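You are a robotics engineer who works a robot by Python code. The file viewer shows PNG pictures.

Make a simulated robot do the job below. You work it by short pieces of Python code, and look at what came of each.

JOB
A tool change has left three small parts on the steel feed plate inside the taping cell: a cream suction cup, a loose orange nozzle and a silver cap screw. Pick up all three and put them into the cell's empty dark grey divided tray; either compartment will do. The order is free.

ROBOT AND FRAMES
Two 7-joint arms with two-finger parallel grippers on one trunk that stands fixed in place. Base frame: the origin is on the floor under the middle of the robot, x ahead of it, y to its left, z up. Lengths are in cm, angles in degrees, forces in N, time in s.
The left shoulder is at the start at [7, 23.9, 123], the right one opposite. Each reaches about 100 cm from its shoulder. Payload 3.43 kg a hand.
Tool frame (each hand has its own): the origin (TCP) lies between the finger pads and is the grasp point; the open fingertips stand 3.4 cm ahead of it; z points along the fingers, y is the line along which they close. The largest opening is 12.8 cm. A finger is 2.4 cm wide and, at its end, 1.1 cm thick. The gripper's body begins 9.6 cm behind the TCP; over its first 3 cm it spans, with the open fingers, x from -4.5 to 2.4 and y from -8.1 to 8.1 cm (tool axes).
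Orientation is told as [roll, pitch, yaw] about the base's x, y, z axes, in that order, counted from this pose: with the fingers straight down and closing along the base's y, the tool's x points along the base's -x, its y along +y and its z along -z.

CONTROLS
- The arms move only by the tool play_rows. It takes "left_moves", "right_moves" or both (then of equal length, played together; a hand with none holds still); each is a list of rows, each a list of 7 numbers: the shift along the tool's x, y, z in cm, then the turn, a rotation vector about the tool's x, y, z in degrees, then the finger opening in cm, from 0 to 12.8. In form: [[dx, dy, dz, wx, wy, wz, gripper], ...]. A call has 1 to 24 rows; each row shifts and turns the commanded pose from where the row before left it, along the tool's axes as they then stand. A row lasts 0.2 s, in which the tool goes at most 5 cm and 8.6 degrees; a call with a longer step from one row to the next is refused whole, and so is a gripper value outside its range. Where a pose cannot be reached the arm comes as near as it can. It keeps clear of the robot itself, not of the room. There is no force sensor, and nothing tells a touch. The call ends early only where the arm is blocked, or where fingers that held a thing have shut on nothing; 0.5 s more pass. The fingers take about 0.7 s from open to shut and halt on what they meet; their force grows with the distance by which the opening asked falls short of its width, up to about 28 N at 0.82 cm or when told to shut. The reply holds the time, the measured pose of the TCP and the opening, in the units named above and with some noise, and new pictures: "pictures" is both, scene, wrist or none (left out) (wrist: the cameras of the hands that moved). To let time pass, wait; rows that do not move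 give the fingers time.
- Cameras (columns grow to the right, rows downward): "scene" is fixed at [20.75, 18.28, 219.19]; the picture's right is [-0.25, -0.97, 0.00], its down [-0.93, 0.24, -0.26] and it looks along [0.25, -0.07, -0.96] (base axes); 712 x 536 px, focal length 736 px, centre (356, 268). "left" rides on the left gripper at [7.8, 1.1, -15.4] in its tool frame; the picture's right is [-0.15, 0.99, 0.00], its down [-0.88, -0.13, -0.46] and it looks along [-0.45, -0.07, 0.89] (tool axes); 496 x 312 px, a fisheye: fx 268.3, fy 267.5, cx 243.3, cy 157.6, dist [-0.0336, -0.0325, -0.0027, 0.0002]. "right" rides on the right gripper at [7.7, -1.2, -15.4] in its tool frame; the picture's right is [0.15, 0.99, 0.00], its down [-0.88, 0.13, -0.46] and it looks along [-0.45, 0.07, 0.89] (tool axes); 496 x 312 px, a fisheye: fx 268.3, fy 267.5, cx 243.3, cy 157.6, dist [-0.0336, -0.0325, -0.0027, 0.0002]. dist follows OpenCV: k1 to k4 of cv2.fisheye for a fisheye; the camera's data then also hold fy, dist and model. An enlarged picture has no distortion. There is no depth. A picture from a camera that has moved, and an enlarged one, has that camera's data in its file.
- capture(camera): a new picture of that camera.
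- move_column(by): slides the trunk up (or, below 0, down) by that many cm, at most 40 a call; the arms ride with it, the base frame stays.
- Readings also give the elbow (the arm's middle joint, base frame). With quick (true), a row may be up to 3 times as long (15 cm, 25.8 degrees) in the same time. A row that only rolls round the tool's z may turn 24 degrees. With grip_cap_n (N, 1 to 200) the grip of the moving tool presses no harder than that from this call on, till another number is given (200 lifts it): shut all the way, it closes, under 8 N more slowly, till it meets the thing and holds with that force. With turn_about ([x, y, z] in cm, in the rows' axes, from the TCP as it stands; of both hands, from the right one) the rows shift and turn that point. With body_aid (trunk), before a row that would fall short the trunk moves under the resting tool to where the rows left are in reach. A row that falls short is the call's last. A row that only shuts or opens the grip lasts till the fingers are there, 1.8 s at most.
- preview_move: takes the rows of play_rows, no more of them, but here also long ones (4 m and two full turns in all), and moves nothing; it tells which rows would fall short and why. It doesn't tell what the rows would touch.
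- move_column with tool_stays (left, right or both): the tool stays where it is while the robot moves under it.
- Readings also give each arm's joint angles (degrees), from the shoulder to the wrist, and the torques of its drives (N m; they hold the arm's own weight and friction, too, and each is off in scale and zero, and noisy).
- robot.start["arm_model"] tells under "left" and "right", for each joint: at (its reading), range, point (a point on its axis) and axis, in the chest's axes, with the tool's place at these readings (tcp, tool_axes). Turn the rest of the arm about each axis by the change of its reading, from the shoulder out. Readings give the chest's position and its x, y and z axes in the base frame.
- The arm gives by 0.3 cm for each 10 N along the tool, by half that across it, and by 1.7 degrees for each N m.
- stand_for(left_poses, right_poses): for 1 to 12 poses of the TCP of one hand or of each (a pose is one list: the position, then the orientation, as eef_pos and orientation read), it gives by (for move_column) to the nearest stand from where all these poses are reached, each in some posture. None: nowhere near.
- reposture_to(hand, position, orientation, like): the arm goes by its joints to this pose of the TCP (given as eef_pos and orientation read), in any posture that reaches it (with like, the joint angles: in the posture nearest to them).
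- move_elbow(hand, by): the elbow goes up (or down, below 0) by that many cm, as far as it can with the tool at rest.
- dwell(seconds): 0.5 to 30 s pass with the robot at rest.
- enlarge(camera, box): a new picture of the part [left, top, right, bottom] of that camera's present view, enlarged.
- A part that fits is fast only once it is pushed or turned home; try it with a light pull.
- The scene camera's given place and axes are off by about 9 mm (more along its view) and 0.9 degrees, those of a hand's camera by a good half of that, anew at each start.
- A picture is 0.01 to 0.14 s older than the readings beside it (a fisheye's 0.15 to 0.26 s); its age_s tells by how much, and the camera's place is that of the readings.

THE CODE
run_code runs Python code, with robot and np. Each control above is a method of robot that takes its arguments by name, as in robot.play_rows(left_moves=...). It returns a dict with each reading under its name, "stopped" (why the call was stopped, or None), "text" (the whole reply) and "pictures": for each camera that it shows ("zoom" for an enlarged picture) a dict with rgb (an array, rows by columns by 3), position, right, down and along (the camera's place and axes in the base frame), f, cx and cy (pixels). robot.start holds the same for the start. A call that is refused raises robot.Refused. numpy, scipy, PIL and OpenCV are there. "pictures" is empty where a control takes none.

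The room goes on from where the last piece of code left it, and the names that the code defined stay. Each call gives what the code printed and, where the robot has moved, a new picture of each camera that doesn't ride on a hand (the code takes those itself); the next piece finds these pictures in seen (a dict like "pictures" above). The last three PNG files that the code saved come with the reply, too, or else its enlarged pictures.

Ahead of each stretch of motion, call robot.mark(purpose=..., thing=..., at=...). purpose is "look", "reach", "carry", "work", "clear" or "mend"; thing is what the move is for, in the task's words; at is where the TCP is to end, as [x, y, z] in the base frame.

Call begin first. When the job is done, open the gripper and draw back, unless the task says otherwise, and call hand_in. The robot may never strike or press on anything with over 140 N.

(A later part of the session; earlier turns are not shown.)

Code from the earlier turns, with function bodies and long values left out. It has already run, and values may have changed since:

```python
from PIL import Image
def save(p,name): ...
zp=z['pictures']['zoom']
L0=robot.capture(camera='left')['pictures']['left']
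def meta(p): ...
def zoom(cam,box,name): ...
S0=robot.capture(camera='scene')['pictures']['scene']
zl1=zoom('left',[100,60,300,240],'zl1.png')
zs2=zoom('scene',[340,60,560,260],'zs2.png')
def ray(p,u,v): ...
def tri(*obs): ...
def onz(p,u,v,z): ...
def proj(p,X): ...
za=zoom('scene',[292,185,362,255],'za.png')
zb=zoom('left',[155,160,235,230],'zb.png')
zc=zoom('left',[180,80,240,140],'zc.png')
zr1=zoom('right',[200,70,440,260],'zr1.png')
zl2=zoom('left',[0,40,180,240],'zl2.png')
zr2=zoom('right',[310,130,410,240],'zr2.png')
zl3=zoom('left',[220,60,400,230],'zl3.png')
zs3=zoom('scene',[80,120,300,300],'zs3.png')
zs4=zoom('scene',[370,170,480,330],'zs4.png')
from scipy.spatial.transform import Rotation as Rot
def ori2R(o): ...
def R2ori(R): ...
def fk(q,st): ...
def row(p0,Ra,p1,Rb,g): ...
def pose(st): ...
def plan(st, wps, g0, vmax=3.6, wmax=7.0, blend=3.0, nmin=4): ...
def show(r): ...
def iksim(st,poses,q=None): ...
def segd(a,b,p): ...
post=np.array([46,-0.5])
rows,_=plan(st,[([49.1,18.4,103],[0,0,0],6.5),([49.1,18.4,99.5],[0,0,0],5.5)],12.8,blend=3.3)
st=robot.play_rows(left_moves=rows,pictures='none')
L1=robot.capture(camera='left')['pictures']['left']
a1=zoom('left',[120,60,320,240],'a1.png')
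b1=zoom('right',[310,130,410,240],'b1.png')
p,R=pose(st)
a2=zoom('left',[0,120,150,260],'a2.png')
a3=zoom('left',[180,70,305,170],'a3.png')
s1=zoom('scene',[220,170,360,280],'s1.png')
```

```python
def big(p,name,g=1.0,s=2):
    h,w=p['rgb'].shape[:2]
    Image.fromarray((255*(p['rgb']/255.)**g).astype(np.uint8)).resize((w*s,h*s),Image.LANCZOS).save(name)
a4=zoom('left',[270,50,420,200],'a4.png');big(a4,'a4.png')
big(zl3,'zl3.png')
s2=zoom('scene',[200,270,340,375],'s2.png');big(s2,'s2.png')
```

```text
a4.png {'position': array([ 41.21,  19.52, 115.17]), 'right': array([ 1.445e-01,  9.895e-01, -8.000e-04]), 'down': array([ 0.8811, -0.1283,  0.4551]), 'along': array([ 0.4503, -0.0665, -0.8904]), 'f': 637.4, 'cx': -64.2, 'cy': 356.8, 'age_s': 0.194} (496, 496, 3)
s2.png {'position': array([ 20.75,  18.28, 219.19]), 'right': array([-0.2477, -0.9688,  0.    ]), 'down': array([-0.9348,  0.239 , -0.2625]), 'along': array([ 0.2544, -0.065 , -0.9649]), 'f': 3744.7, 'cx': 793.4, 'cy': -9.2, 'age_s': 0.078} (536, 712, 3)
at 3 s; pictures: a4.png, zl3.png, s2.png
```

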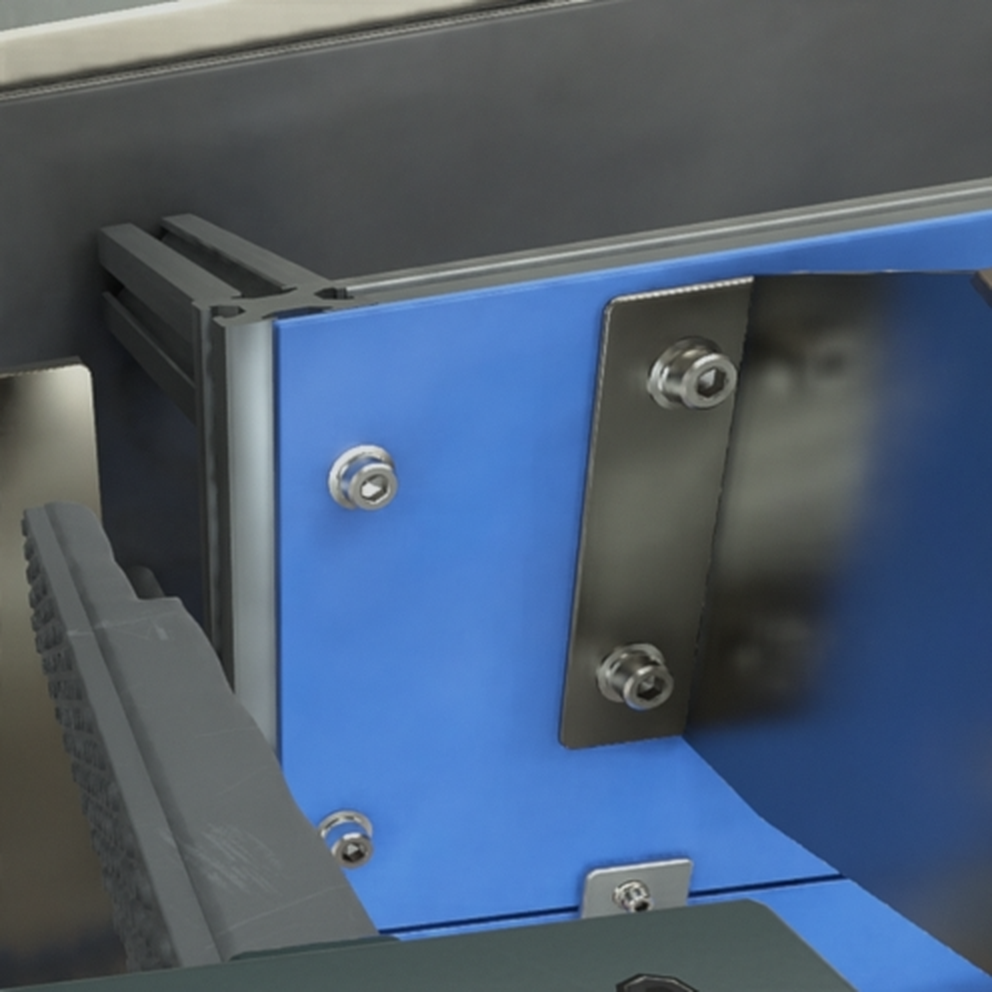

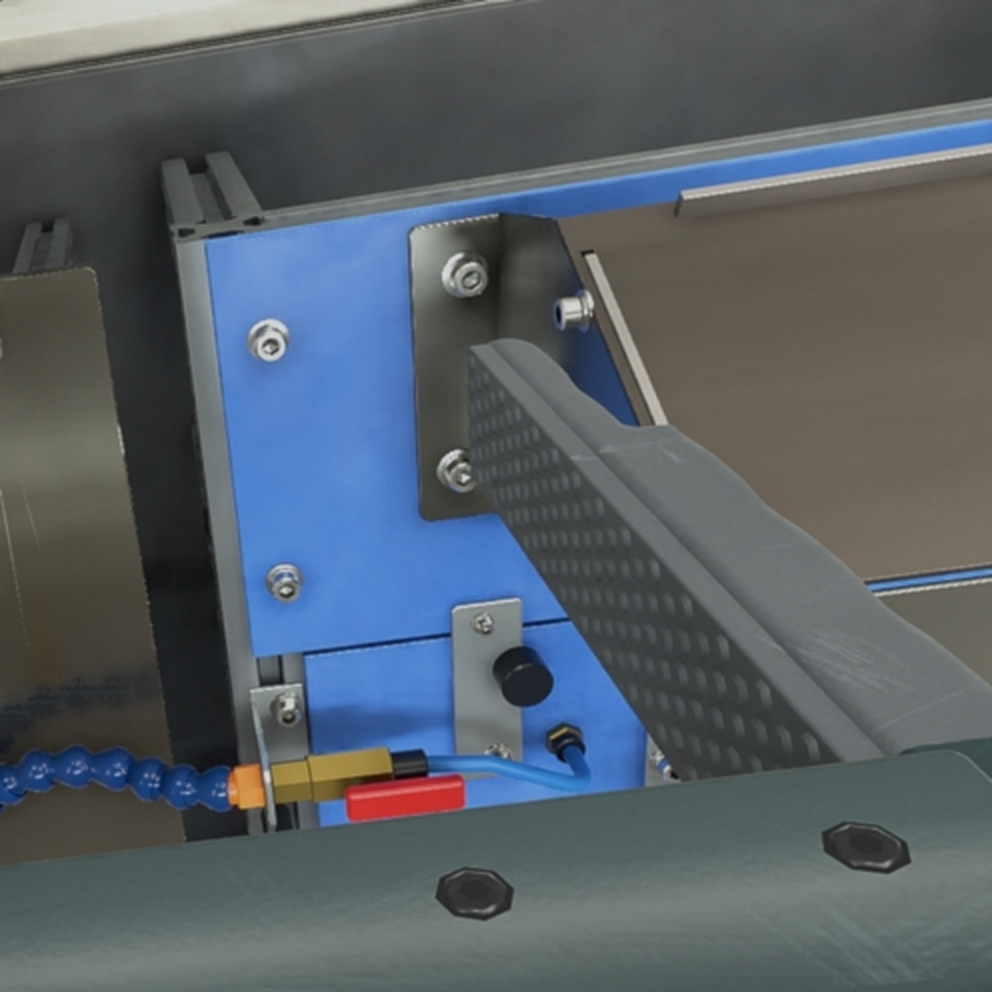

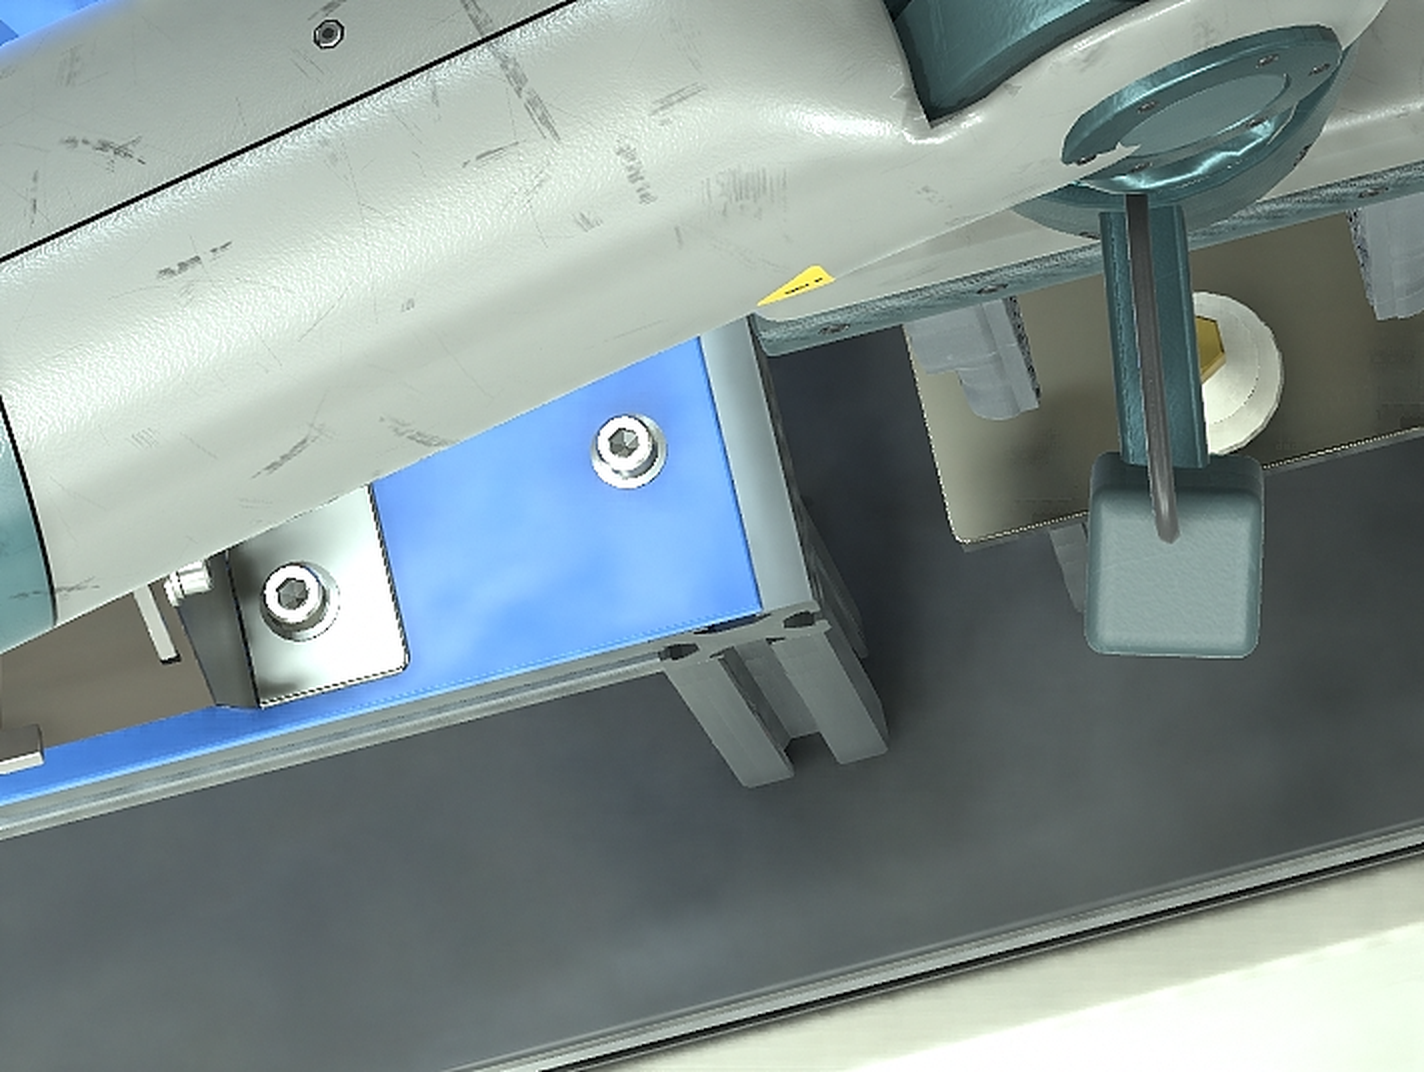

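```python
big(zr2,'zr2.png');big(zl2,'zl2.png',0.55);big(a1,'a1.png',0.8)
```

```text
at 3 s; pictures: zr2.png, zl2.png, a1.png
```

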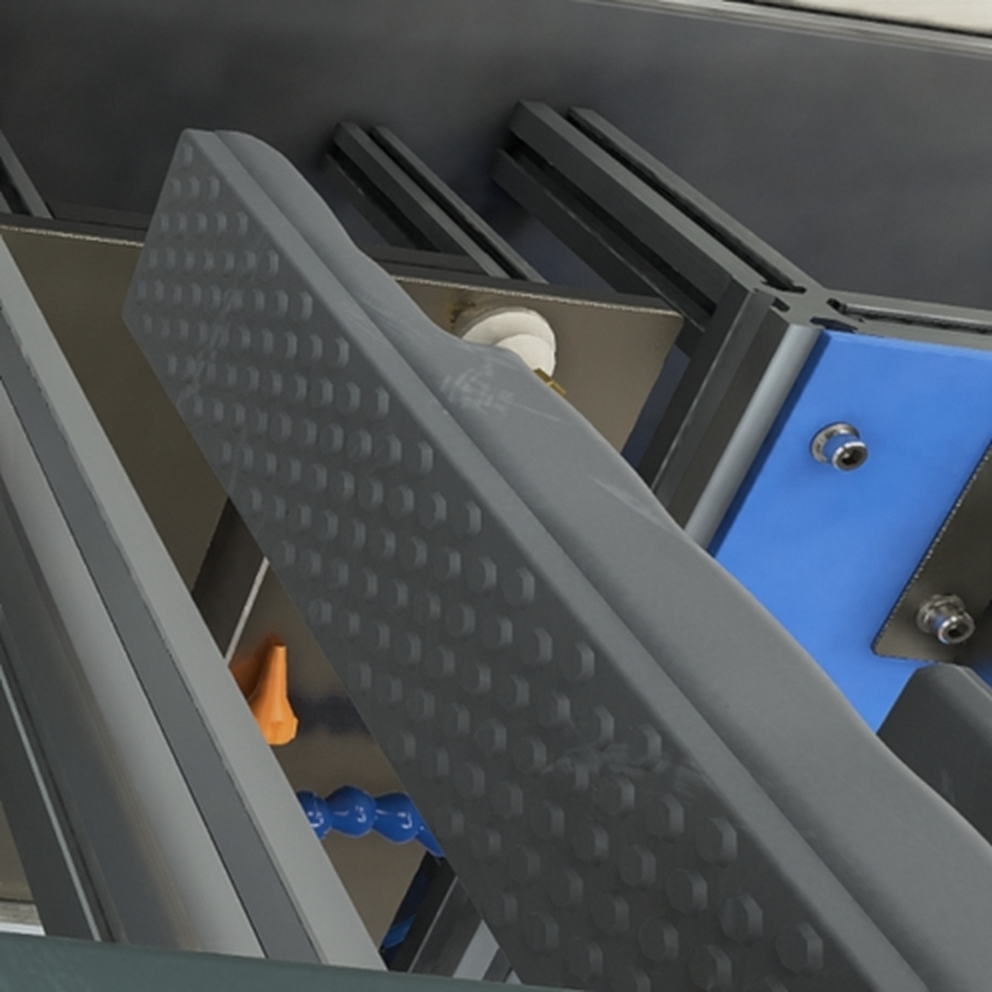

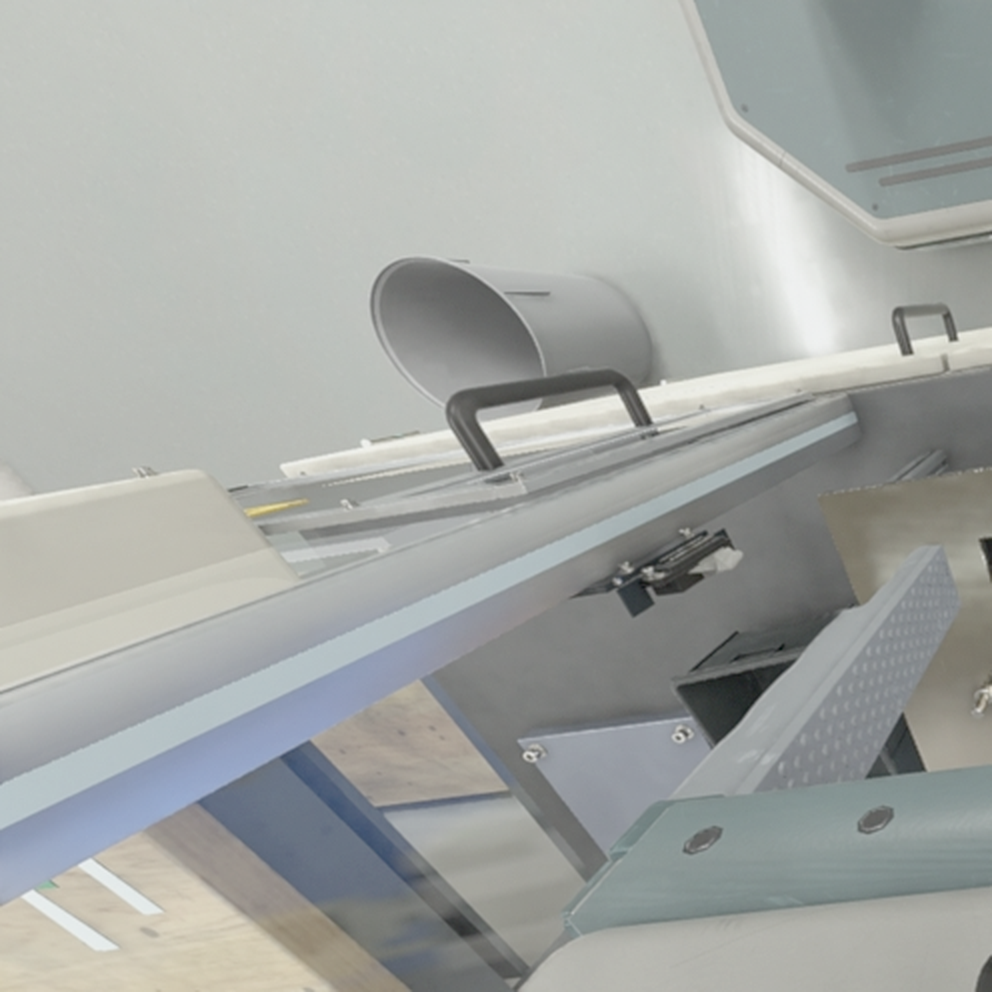

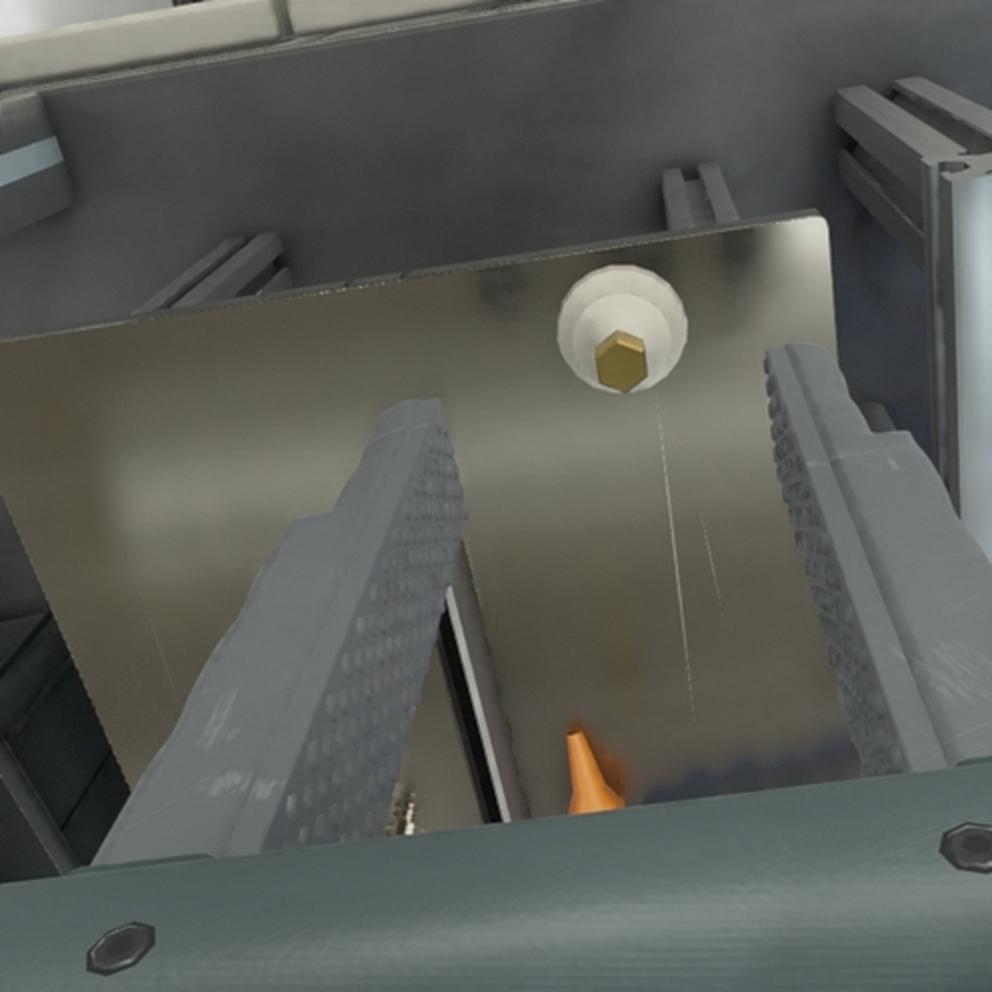

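```python
from scipy.optimize import least_squares
st0=robot.start;st1=st
views={}  # id(pic)->(camera, station)
def reg(cam,stn,*pics):
    for p in pics: views[id(p)]=(cam,stn)
reg('s','s',S0,zp,za,zs2,zs3,zs4,s1,s2);reg('l','l0',L0,zl1,zb,zc,zl2,zl3);reg('l','l1',L1,a1,a2,a3,a4);reg('r','r0',zr1,zr2,b1)
def h(p,u,v): return (p,(u-0.5)/2,(v-0.5)/2)
PT={
'bs':[h(a4,375,487),h(zl3,270,345),h(s2,624,444),h(zr2,850,455)],
'brn':[h(a4,709,380),h(zl3,470,278),h(s2,293,594)],
'brf':[h(a4,647,687),h(zl3,462,476),h(zr2,956,629)],
'bsf':[h(a4,352,850),h(zl3,286,589)],
'bc':[h(a4,277,322),h(zl3,206,239),h(s2,759,608),h(zr2,830,334)],
'plNL':[h(a1,827,214),h(zl3,95,267),h(s2,958,545),h(zr2,684,311)],
'plNR':[h(a2,834,196),h(zl2,818,494),(zp,548,434)],
'leg':[h(a4,99,229),h(zl3,161,161),h(s2,889,751),h(zr2,520,100)],
'noztip':[h(a1,575,731),(zb,323,112),(za,299,472),h(zr2,279,646)],
'hex':[(a3,248,254),(zc,238,284),(zp,288,458)],
'cup':[(a3,248.5,221),(zc,253,247),(zp,289.5,466)],
'trayNL':[h(a2,862,430),(zs4,345,182)],
'trayNR':[h(a2,624,482),h(zl2,673,682)],
'gs':[h(a2,436,574),h(zl2,531,755),h(S0,1182,276)],
'sw':[h(a2,668,322),h(zl2,738,558),(zs4,302,368)],
'post':[h(a2,908,70),h(zl2,855,417),(zs4,336,508)],
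'screwtop':[(zb,136,290),(za,500,237)],
}
def tip(s,x,sg,hand='left'):
    return np.array(s[hand+'_eef_pos'])+ori2R(s[hand+'_orientation'])@np.array([x,sg*s[hand+'_grip_width']/2,3.4])
FX=[(tip(st1,1.2,1),[h(a1,768,350),(b1,376,226),h(s2,1038,406)]),(tip(st0,1.2,1),[h(zl3,470,346)]),(tip(st1,1.2,-1),[h(a1,439,400)]),(tip(st0,1.2,-1),[h(zl2,942,545)]),
(tip(st1,-1.2,1),[(b1,351,263)]),(tip(st1,-1.2,-1),[h(a1,468,518)]),(tip(st0,-1.2,-1),[h(zl2,960,612)]),(tip(st0,1.2,1,'right'),[h(zr2,185,128)]),(tip(st0,-1.2,1,'right'),[h(zr2,123,316)])]
def corr(p,e,e2=np.zeros(6)):
    M=np.array([p['right'],p['down'],p['along']]).T
    M2=M@Rot.from_rotvec(e[3:]+e2[3:],degrees=True).as_matrix()
    q=dict(p);q['position']=p['position']+M@(e[:3]+e2[:3]);q['right'],q['down'],q['along']=M2.T
    return q
def BA(verbose=True):
    global CE,SE,XP
    names=list(PT);stns=sorted({v[1] for v in views.values()});cams=['s','l','r']
    x0=np.r_[np.zeros(18+6*len(stns)),np.concatenate([tri(*PT[n])[0] for n in names])]
    def un(x):
        return {c:x[6*i:6*i+6] for i,c in enumerate(cams)},{s:x[18+6*i:24+6*i] for i,s in enumerate(stns)},dict(zip(names,x[18+6*len(stns):].reshape(-1,3)))
    def res(x):
        ce,se,X=un(x);r=[];cache={}
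        def cp(p):
            if id(p) not in cache: c,s=views[id(p)];cache[id(p)]=corr(p,ce[c],se[s])
            return cache[id(p)]
        r+=list(ce['s']/np.array([.6,.6,1.2,.6,.6,.6]))+list(ce['l']/0.35)+list(ce['r']/0.35)
        for s in stns:r+=list(se[s]/np.array([.04]*3+[.08]*3))
        for n in names:
            for p,u,v in PT[n]:
                sg=max(0.8,p['f']*(0.0004 if views[id(p)][0]=='s' else 0.0013))
                r+=list((proj(cp(p),X[n])-[u,v])/sg)
        for P,obs in FX:
            for p,u,v in obs:
                r+=list((proj(cp(p),P)-[u,v])/(p['f']*0.12/np.linalg.norm(P-p['position'])))
        return np.array(r)
    s=least_squares(res,x0,loss='soft_l1',f_scale=1.5)
    CE,SE,XP=un(s.x);sd=np.sqrt(np.diag(np.linalg.inv(s.jac.T@s.jac)));_,_,SD=un(sd)
    print('cost',s.cost,len(s.fun)-len(x0));print({k:v.round(2) for k,v in CE.items()})
    for n in names: print(n,XP[n].round(2),SD[n].round(2))
def C(p,cam='l'):
    c,s=views.get(id(p),(cam,None));return corr(p,CE[c],SE.get(s,np.zeros(6)))
BA()
```

```text
cost 19.98359834857898 75
{'s': array([-0.45,  0.08,  1.04, -0.23, -0.01,  0.09]), 'l': array([ 0.25,  0.24, -0.4 ,  0.06, -0.05,  0.36]), 'r': array([-0.83, -0.58,  0.01, -0.14,  0.5 ,  0.18])}
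bs [50.09 28.41 91.43] [0.09 0.08 0.17]
brn [48.87 34.42 91.7 ] [0.1  0.1  0.19]
brf [55.18 34.   91.78] [0.13 0.12 0.19]
bsf [58.55 28.13 91.46] [0.18 0.1  0.27]
bc [46.87 26.84 90.46] [0.08 0.08 0.17]
plNL [47.33 23.36 89.4 ] [0.08 0.07 0.18]
plNR [47.28  3.03 89.52] [0.12 0.13 0.27]
leg [46.86 26.07 74.  ] [0.12 0.11 0.32]
noztip [59.92 15.6  89.8 ] [0.12 0.07 0.19]
hex [49.19 18.54 92.18] [0.13 0.06 0.38]
cup [49.25 18.54 89.38] [0.13 0.06 0.42]
trayNL [61.2  -4.66 83.56] [0.2  0.18 0.34]
trayNR [ 62.09 -18.34  84.14] [0.61 1.07 0.97]
gs [ 72.66 -45.13  76.78] [0.4  0.49 0.48]
sw [48.    2.62 98.05] [0.11 0.13 0.2 ]
post [44.74 -0.34 73.49] [0.15 0.18 0.46]
screwtop [63.59  9.69 92.21] [0.18 0.12 0.28]
at 3 s; pictures: none, as the robot has not moved
```

```python
robot.mark(purpose='reach',thing='cream suction cup',at=[49.2,18.55,94.7])
rows,_=plan(st,[([49.2,18.55,94.7],[0,0,-3],3.2)],5.5,vmax=2.0)
st=robot.play_rows(left_moves=rows,pictures='none');show(st);st2=st
c1=zoom('left',[190,85,295,175],'c1.png');big(c1,'c1.png')
c2=zoom('right',[345,155,385,195],'c2.png');big(c2,'c2.png')
c3=zoom('left',[290,60,440,210],'c3.png');big(c3,'c3.png')
```

```text
None 4.1 [48.99, 18.42, 94.6] [-0.1, 0.2, -3.5] grip 3.4 elbow [39.73, 51.05, 116.48] q [78.0, 43.5, -82.5, 124.4, -97.7, 94.1, -103.3] tau [31.67, 4.22, 5.83, 4.52, 0.29, 0.44, -0.03] chest [0.43, -0.07, 122.88]
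c1.png {'position': array([ 41.33,  20.05, 110.  ]), 'right': array([ 0.205 ,  0.9788, -0.0034]), 'down': array([ 0.8721, -0.181 ,  0.4547]), 'along': array([ 0.4444, -0.0961, -0.8907]), 'f': 1213.9, 'cx': 251.9, 'cy': 379.6, 'age_s': 0.201} (496, 496, 3)
c2.png {'position': array([ 26.53, -12.89, 136.75]), 'right': array([-0.1453,  0.9894,  0.    ]), 'down': array([0.882 , 0.1294, 0.4531]), 'along': array([ 0.4482,  0.0659, -0.8915]), 'f': 1850.3, 'cx': -675.8, 'cy': 111.5, 'age_s': 0.184} (496, 496, 3)
c3.png {'position': array([ 41.33,  20.05, 110.  ]), 'right': array([ 0.205 ,  0.9788, -0.0034]), 'down': array([ 0.8721, -0.181 ,  0.4547]), 'along': array([ 0.4444, -0.0961, -0.8907]), 'f': 580.7, 'cx': -102.6, 'cy': 321.8, 'age_s': 0.201} (496, 496, 3)
at 4 s; pictures: scene, c1.png, c2.png, c3.png
```

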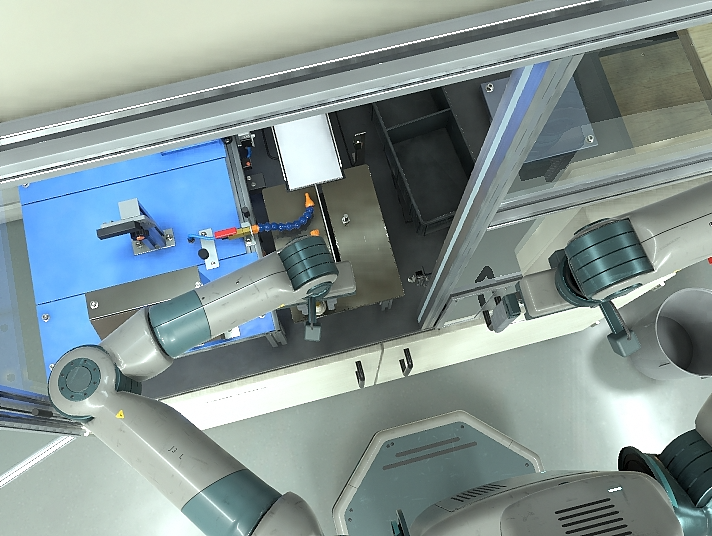

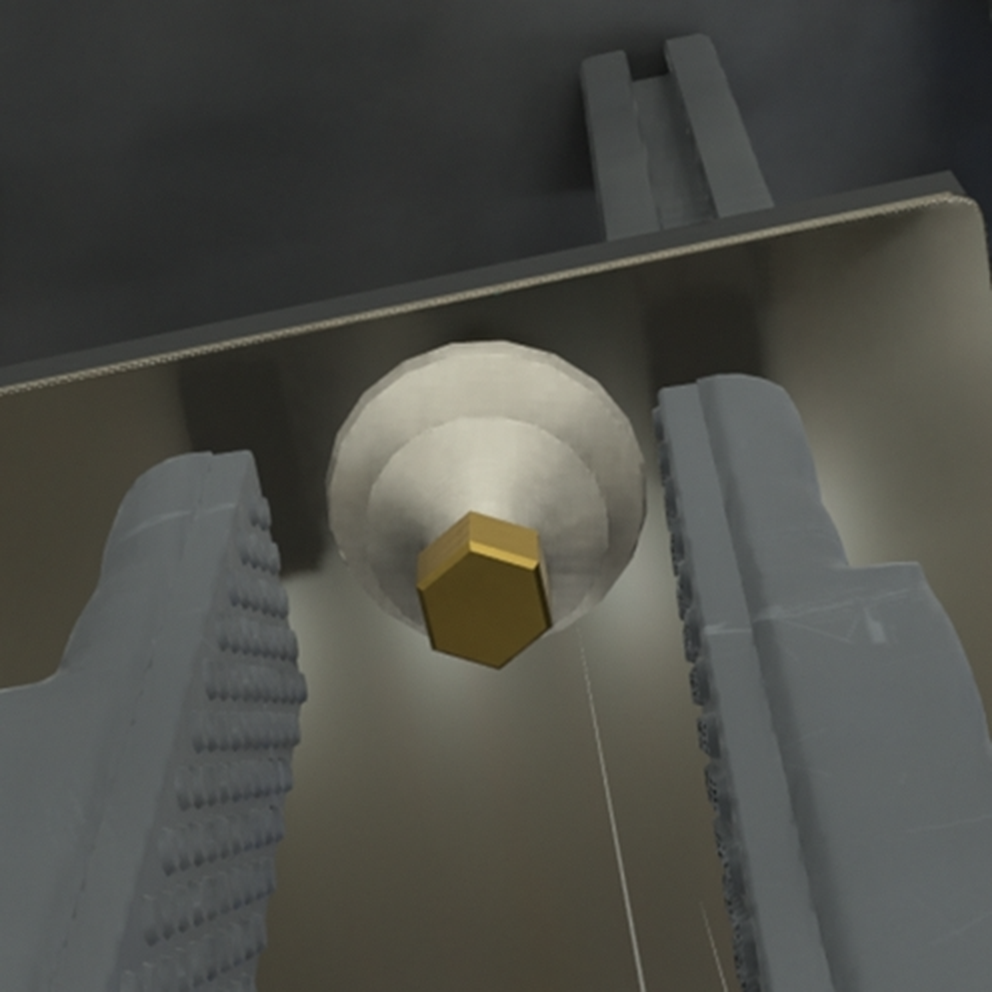

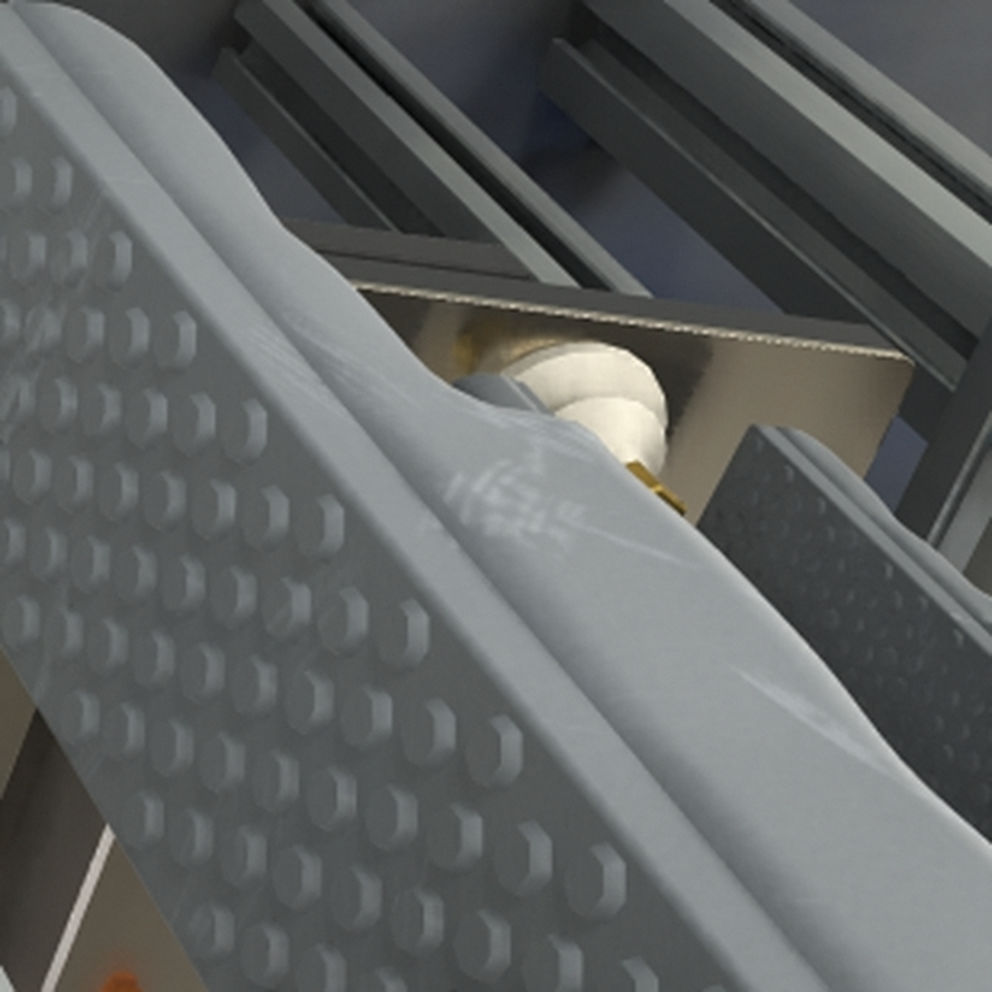

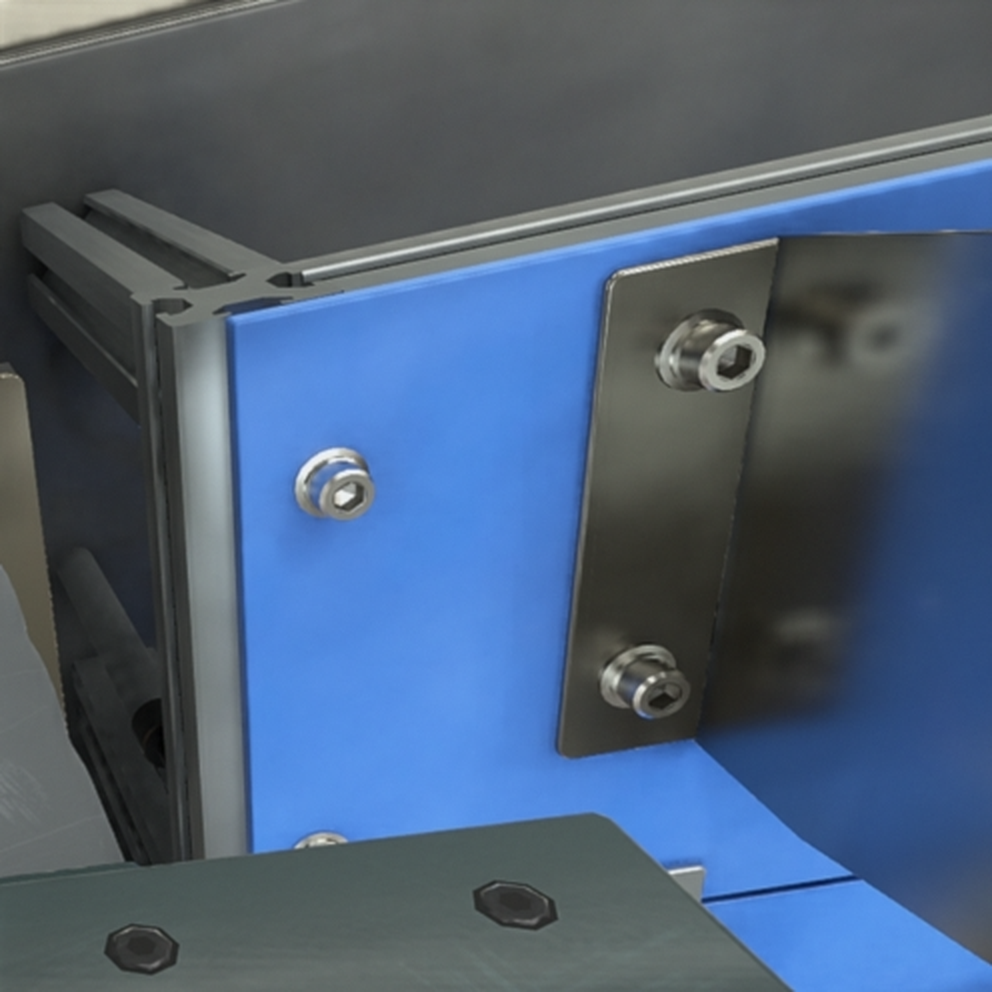

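```python
reg('l','l2',c1,c3);reg('r','r0',c2)
PT['bs'].append(h(c3,348,495));PT['brn'].append(h(c3,734,360));PT['brf'].append(h(c3,663,695));PT['bc'].append(h(c3,232,318));PT['leg'].append(h(c3,22,208))
PT['plNL']+= [h(c1,978,191),h(c2,916,357)];PT['hex'].append(h(c1,485,610));PT['cup'].append(h(c1,488,496))
FX+=[(tip(st2,1.2,1),[h(c1,660,391),h(c2,752,425)]),(tip(st2,1.2,-1),[h(c1,250,451)])]
BA()
st=robot.play_rows(left_moves=[[0,0,0,0,0,0,0]],grip_cap_n=12,pictures='none');show(st)
c4=zoom('left',[190,85,295,175],'c4.png')
```

```text
cost 28.715683141875346 99
{'s': array([-0.44,  0.04,  0.47, -0.23,  0.01,  0.06]), 'l': array([ 0.3 ,  0.22, -0.61, -0.01, -0.07,  0.28]), 'r': array([-0.84, -0.57, -0.08, -0.1 ,  0.46,  0.17])}
bs [50.1  28.44 91.36] [0.08 0.07 0.15]
brn [48.88 34.49 91.62] [0.09 0.09 0.15]
brf [55.23 34.09 91.68] [0.11 0.11 0.16]
bsf [58.62 28.17 91.4 ] [0.18 0.1  0.27]
bc [46.85 26.86 90.4 ] [0.07 0.07 0.16]
plNL [47.31 23.36 89.39] [0.07 0.06 0.14]
plNR [47.26  2.95 89.55] [0.11 0.13 0.26]
leg [46.82 26.08 73.93] [0.1  0.1  0.29]
noztip [59.95 15.58 89.8 ] [0.11 0.07 0.17]
hex [49.22 18.52 92.03] [0.11 0.05 0.28]
cup [49.27 18.52 89.24] [0.12 0.05 0.34]
trayNL [61.23 -4.76 83.61] [0.19 0.17 0.32]
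trayNR [ 62.14 -18.5   84.21] [0.62 1.09 0.98]
gs [ 72.73 -45.34  76.91] [0.38 0.47 0.44]
sw [47.99  2.54 98.09] [0.11 0.12 0.18]
post [44.71 -0.43 73.5 ] [0.14 0.17 0.44]
screwtop [63.64  9.64 92.25] [0.17 0.11 0.27]
None 5.9 [49.04, 18.61, 94.74] [-0.2, -0.1, -3.3] grip 1.11 elbow [39.76, 50.9, 116.53] q [78.1, 43.6, -82.5, 124.6, -97.8, 94.1, -103.3] tau [30.39, 2.62, 5.37, 3.93, 0.28, 0.23, -0.03] chest [0.4, -0.05, 122.88]
c4.png {'position': array([ 41.27,  20.17, 110.11]), 'right': array([ 0.2048,  0.9788, -0.0018]), 'down': array([ 0.8704, -0.1812,  0.4579]), 'along': array([ 0.4478, -0.0953, -0.889 ]), 'f': 1213.9, 'cx': 251.9, 'cy': 379.6, 'age_s': 0.196} (496, 496, 3)
at 6 s; pictures: scene, c4.png
```

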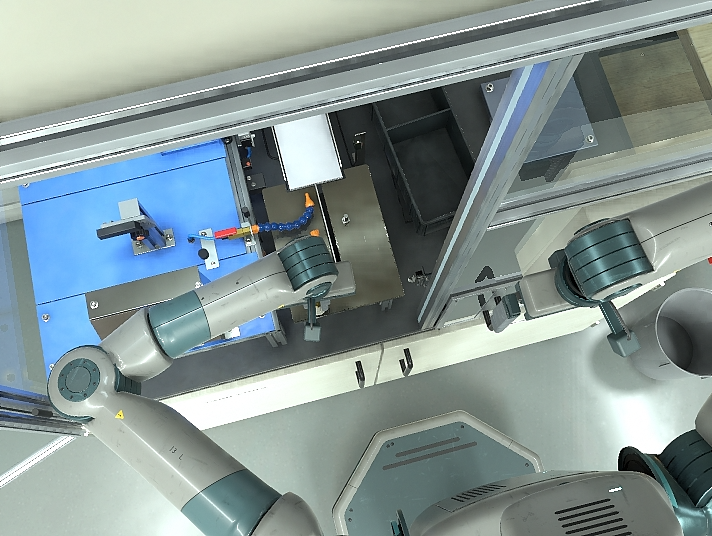

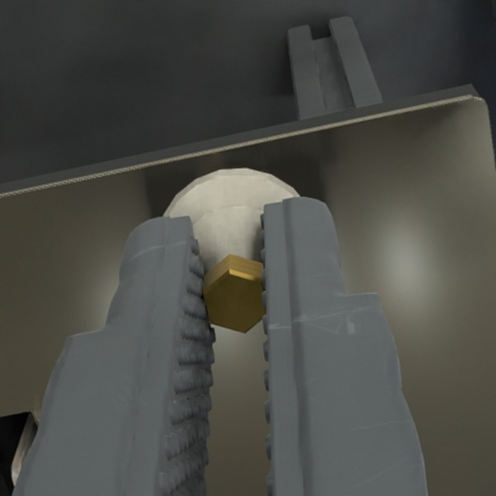

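```python
print('tray',[onz(C(zs2),*uv,83.6) for uv in [(280,440),(186,187),(357,130)]], 'floor',[onz(C(zs2),346,180,z) for z in (74,74.5,75,75.5)])
print('bracket',tri(h(C(a2),415,465),h(C(zl2),633,616),(C(zs4),349,323)))
print('plate far corner',onz(C(zp),439,43,89.4),'sensor',[onz(C(zs2),128,196,z) for z in (85,90,95)])
print('chute',[onz(C(zp),362,85,z) for z in (90,92,94)],[onz(C(zs2),24,145,z) for z in (92,96,100)])
rows,poses=plan(st,[([49.1,18.6,102],[0,0,-3],0),([63.5,8,103],[-3,0,0],0),([69,-10.3,100.5],[-8,-4,0],0),([69,-10.3,96],[-8,-4,0],0)],0,blend=[4,7,4])
out=iksim(st,poses)
for (p,R),(q,pts) in zip(poses,out): print(p.round(1),pts[3].round(1),round(segd(pts[3][:2],pts[5][:2],post),1))
print(len(rows),robot.preview_move(left_moves=rows)['text'])
```

```text
tray [array([61.3 , -4.74, 83.6 ]), array([82.17, -3.33, 83.6 ]), array([ 83.49, -17.  ,  83.6 ])] floor [array([ 83.93, -17.45,  74.  ]), array([ 83.71, -17.32,  74.5 ]), array([ 83.49, -17.2 ,  75.  ]), array([ 83.27, -17.07,  75.5 ])]
bracket (array([ 48.44,   0.42, 103.17]), [0.03, 0.04, 0.02])
plate far corner [73.53  2.88 89.4 ] sensor [array([81.9 ,  1.23, 85.  ]), array([79.62,  1.88, 90.  ]), array([77.35,  2.54, 95.  ])]
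chute [array([71.75,  8.36, 90.  ]), array([70.96,  8.52, 92.  ]), array([70.17,  8.68, 94.  ])] [array([84.32,  8.25, 92.  ]), array([82.32,  8.58, 96.  ]), array([ 80.32,   8.91, 100.  ])]
[49.  18.6 95.8] [ 39.7  51.1 117. ] 19.4
[49.1 18.6 98.1] [ 39.9  51.  118.3] 19.4
[ 50.   18.  101.2] [ 40.8  50.2 120. ] 19.0
[ 52.5  16.1 102.2] [ 42.3  48.2 120.5] 18.1
[ 55.2  14.1 102.4] [ 43.7  46.  120.6] 17.7
[ 57.9  12.2 102.6] [ 45.   43.7 120.7] 17.9
[ 60.4  10.  102.7] [ 46.2  41.2 120.9] 18.4
[ 62.6   7.4 102.7] [ 47.3  38.5 120.9] 18.8
[ 64.3   4.5 102.5] [ 48.2  35.7 120.8] 19.0
[ 65.5   1.4 102.1] [ 48.9  32.8 120.7] 18.5
[ 66.4  -1.7 101.7] [ 49.4  30.  120.5] 17.7
[ 67.4  -4.9 101.2] [ 49.7  27.  120.4] 16.8
[ 68.3  -8.1 100.6] [ 49.8  23.9 120.1] 15.7
[ 68.9 -10.   98.5] [ 49.7  22.  119.1] 14.9
[ 69.  -10.3  96.7] [ 49.6  21.7 118. ] 14.7
[ 69.  -10.3  96. ] [ 49.6  21.7 117.6] 14.7
16 every row is in reach
at 6 s; pictures: scene
```

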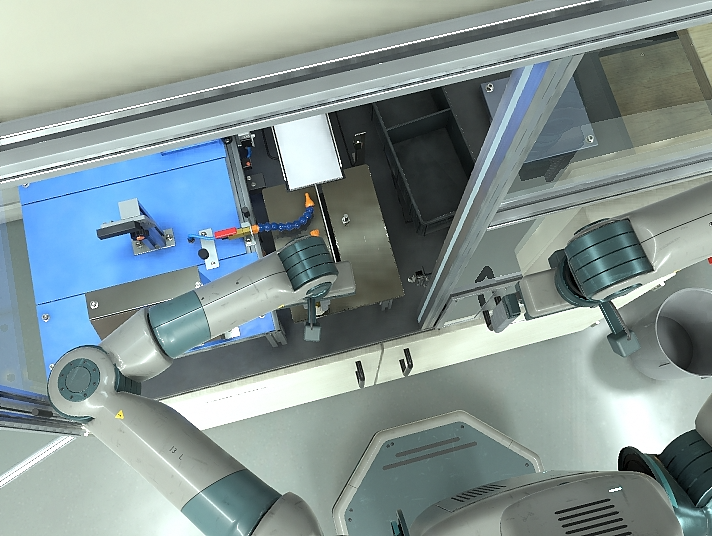

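```python
robot.mark(purpose='carry',thing='cream suction cup',at=[72.5,-11,80.5])
OT=[-7,-5,0]
rows,poses=plan(st,[([49.1,18.6,100.5],[0,0,-3],0),([62.5,5,100.3],[-3,0,0],0),([68,-10.8,96.5],OT,0),([70,-11,89.5],OT,0)],0,blend=[3.5,7,4])
st=robot.play_rows(left_moves=rows,pictures='none');show(st);st3=st
L3=robot.capture(camera='left')['pictures']['left'];big(L3,'l3.png',0.7)
d1=zoom('left',[120,40,370,230],'d1.png');big(d1,'d1.png',0.55)
d2=zoom('left',[380,20,496,150],'d2.png');big(d2,'d2.png',0.8)
```

```text
None 10.1 [69.88, -11.16, 89.29] [-6.7, -5.0, 0.0] grip 1.11 elbow [48.9, 20.0, 114.68] q [78.3, -0.9, -85.4, 61.7, -104.1, 80.2, -117.9] tau [43.7, 0.18, 5.76, 6.24, 0.2, 0.16, -0.06] chest [0.42, -0.22, 122.84]
d1.png {'position': array([ 60.91,  -8.29, 103.74]), 'right': array([ 0.1563,  0.9827, -0.0994]), 'down': array([ 0.8352, -0.0778,  0.5445]), 'along': array([ 0.5273, -0.1681, -0.8329]), 'f': 444.9, 'cx': 243.6, 'cy': 297.1, 'age_s': 0.186} (496, 496, 3)
d2.png {'position': array([ 60.91,  -8.29, 103.74]), 'right': array([ 0.1563,  0.9827, -0.0994]), 'down': array([ 0.8352, -0.0778,  0.5445]), 'along': array([ 0.5273, -0.1681, -0.8329]), 'f': 234.8, 'cx': -7.7, 'cy': 503.3, 'age_s': 0.186} (496, 496, 3)
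at 10 s; pictures: scene, l3.png, d1.png, d2.png
```

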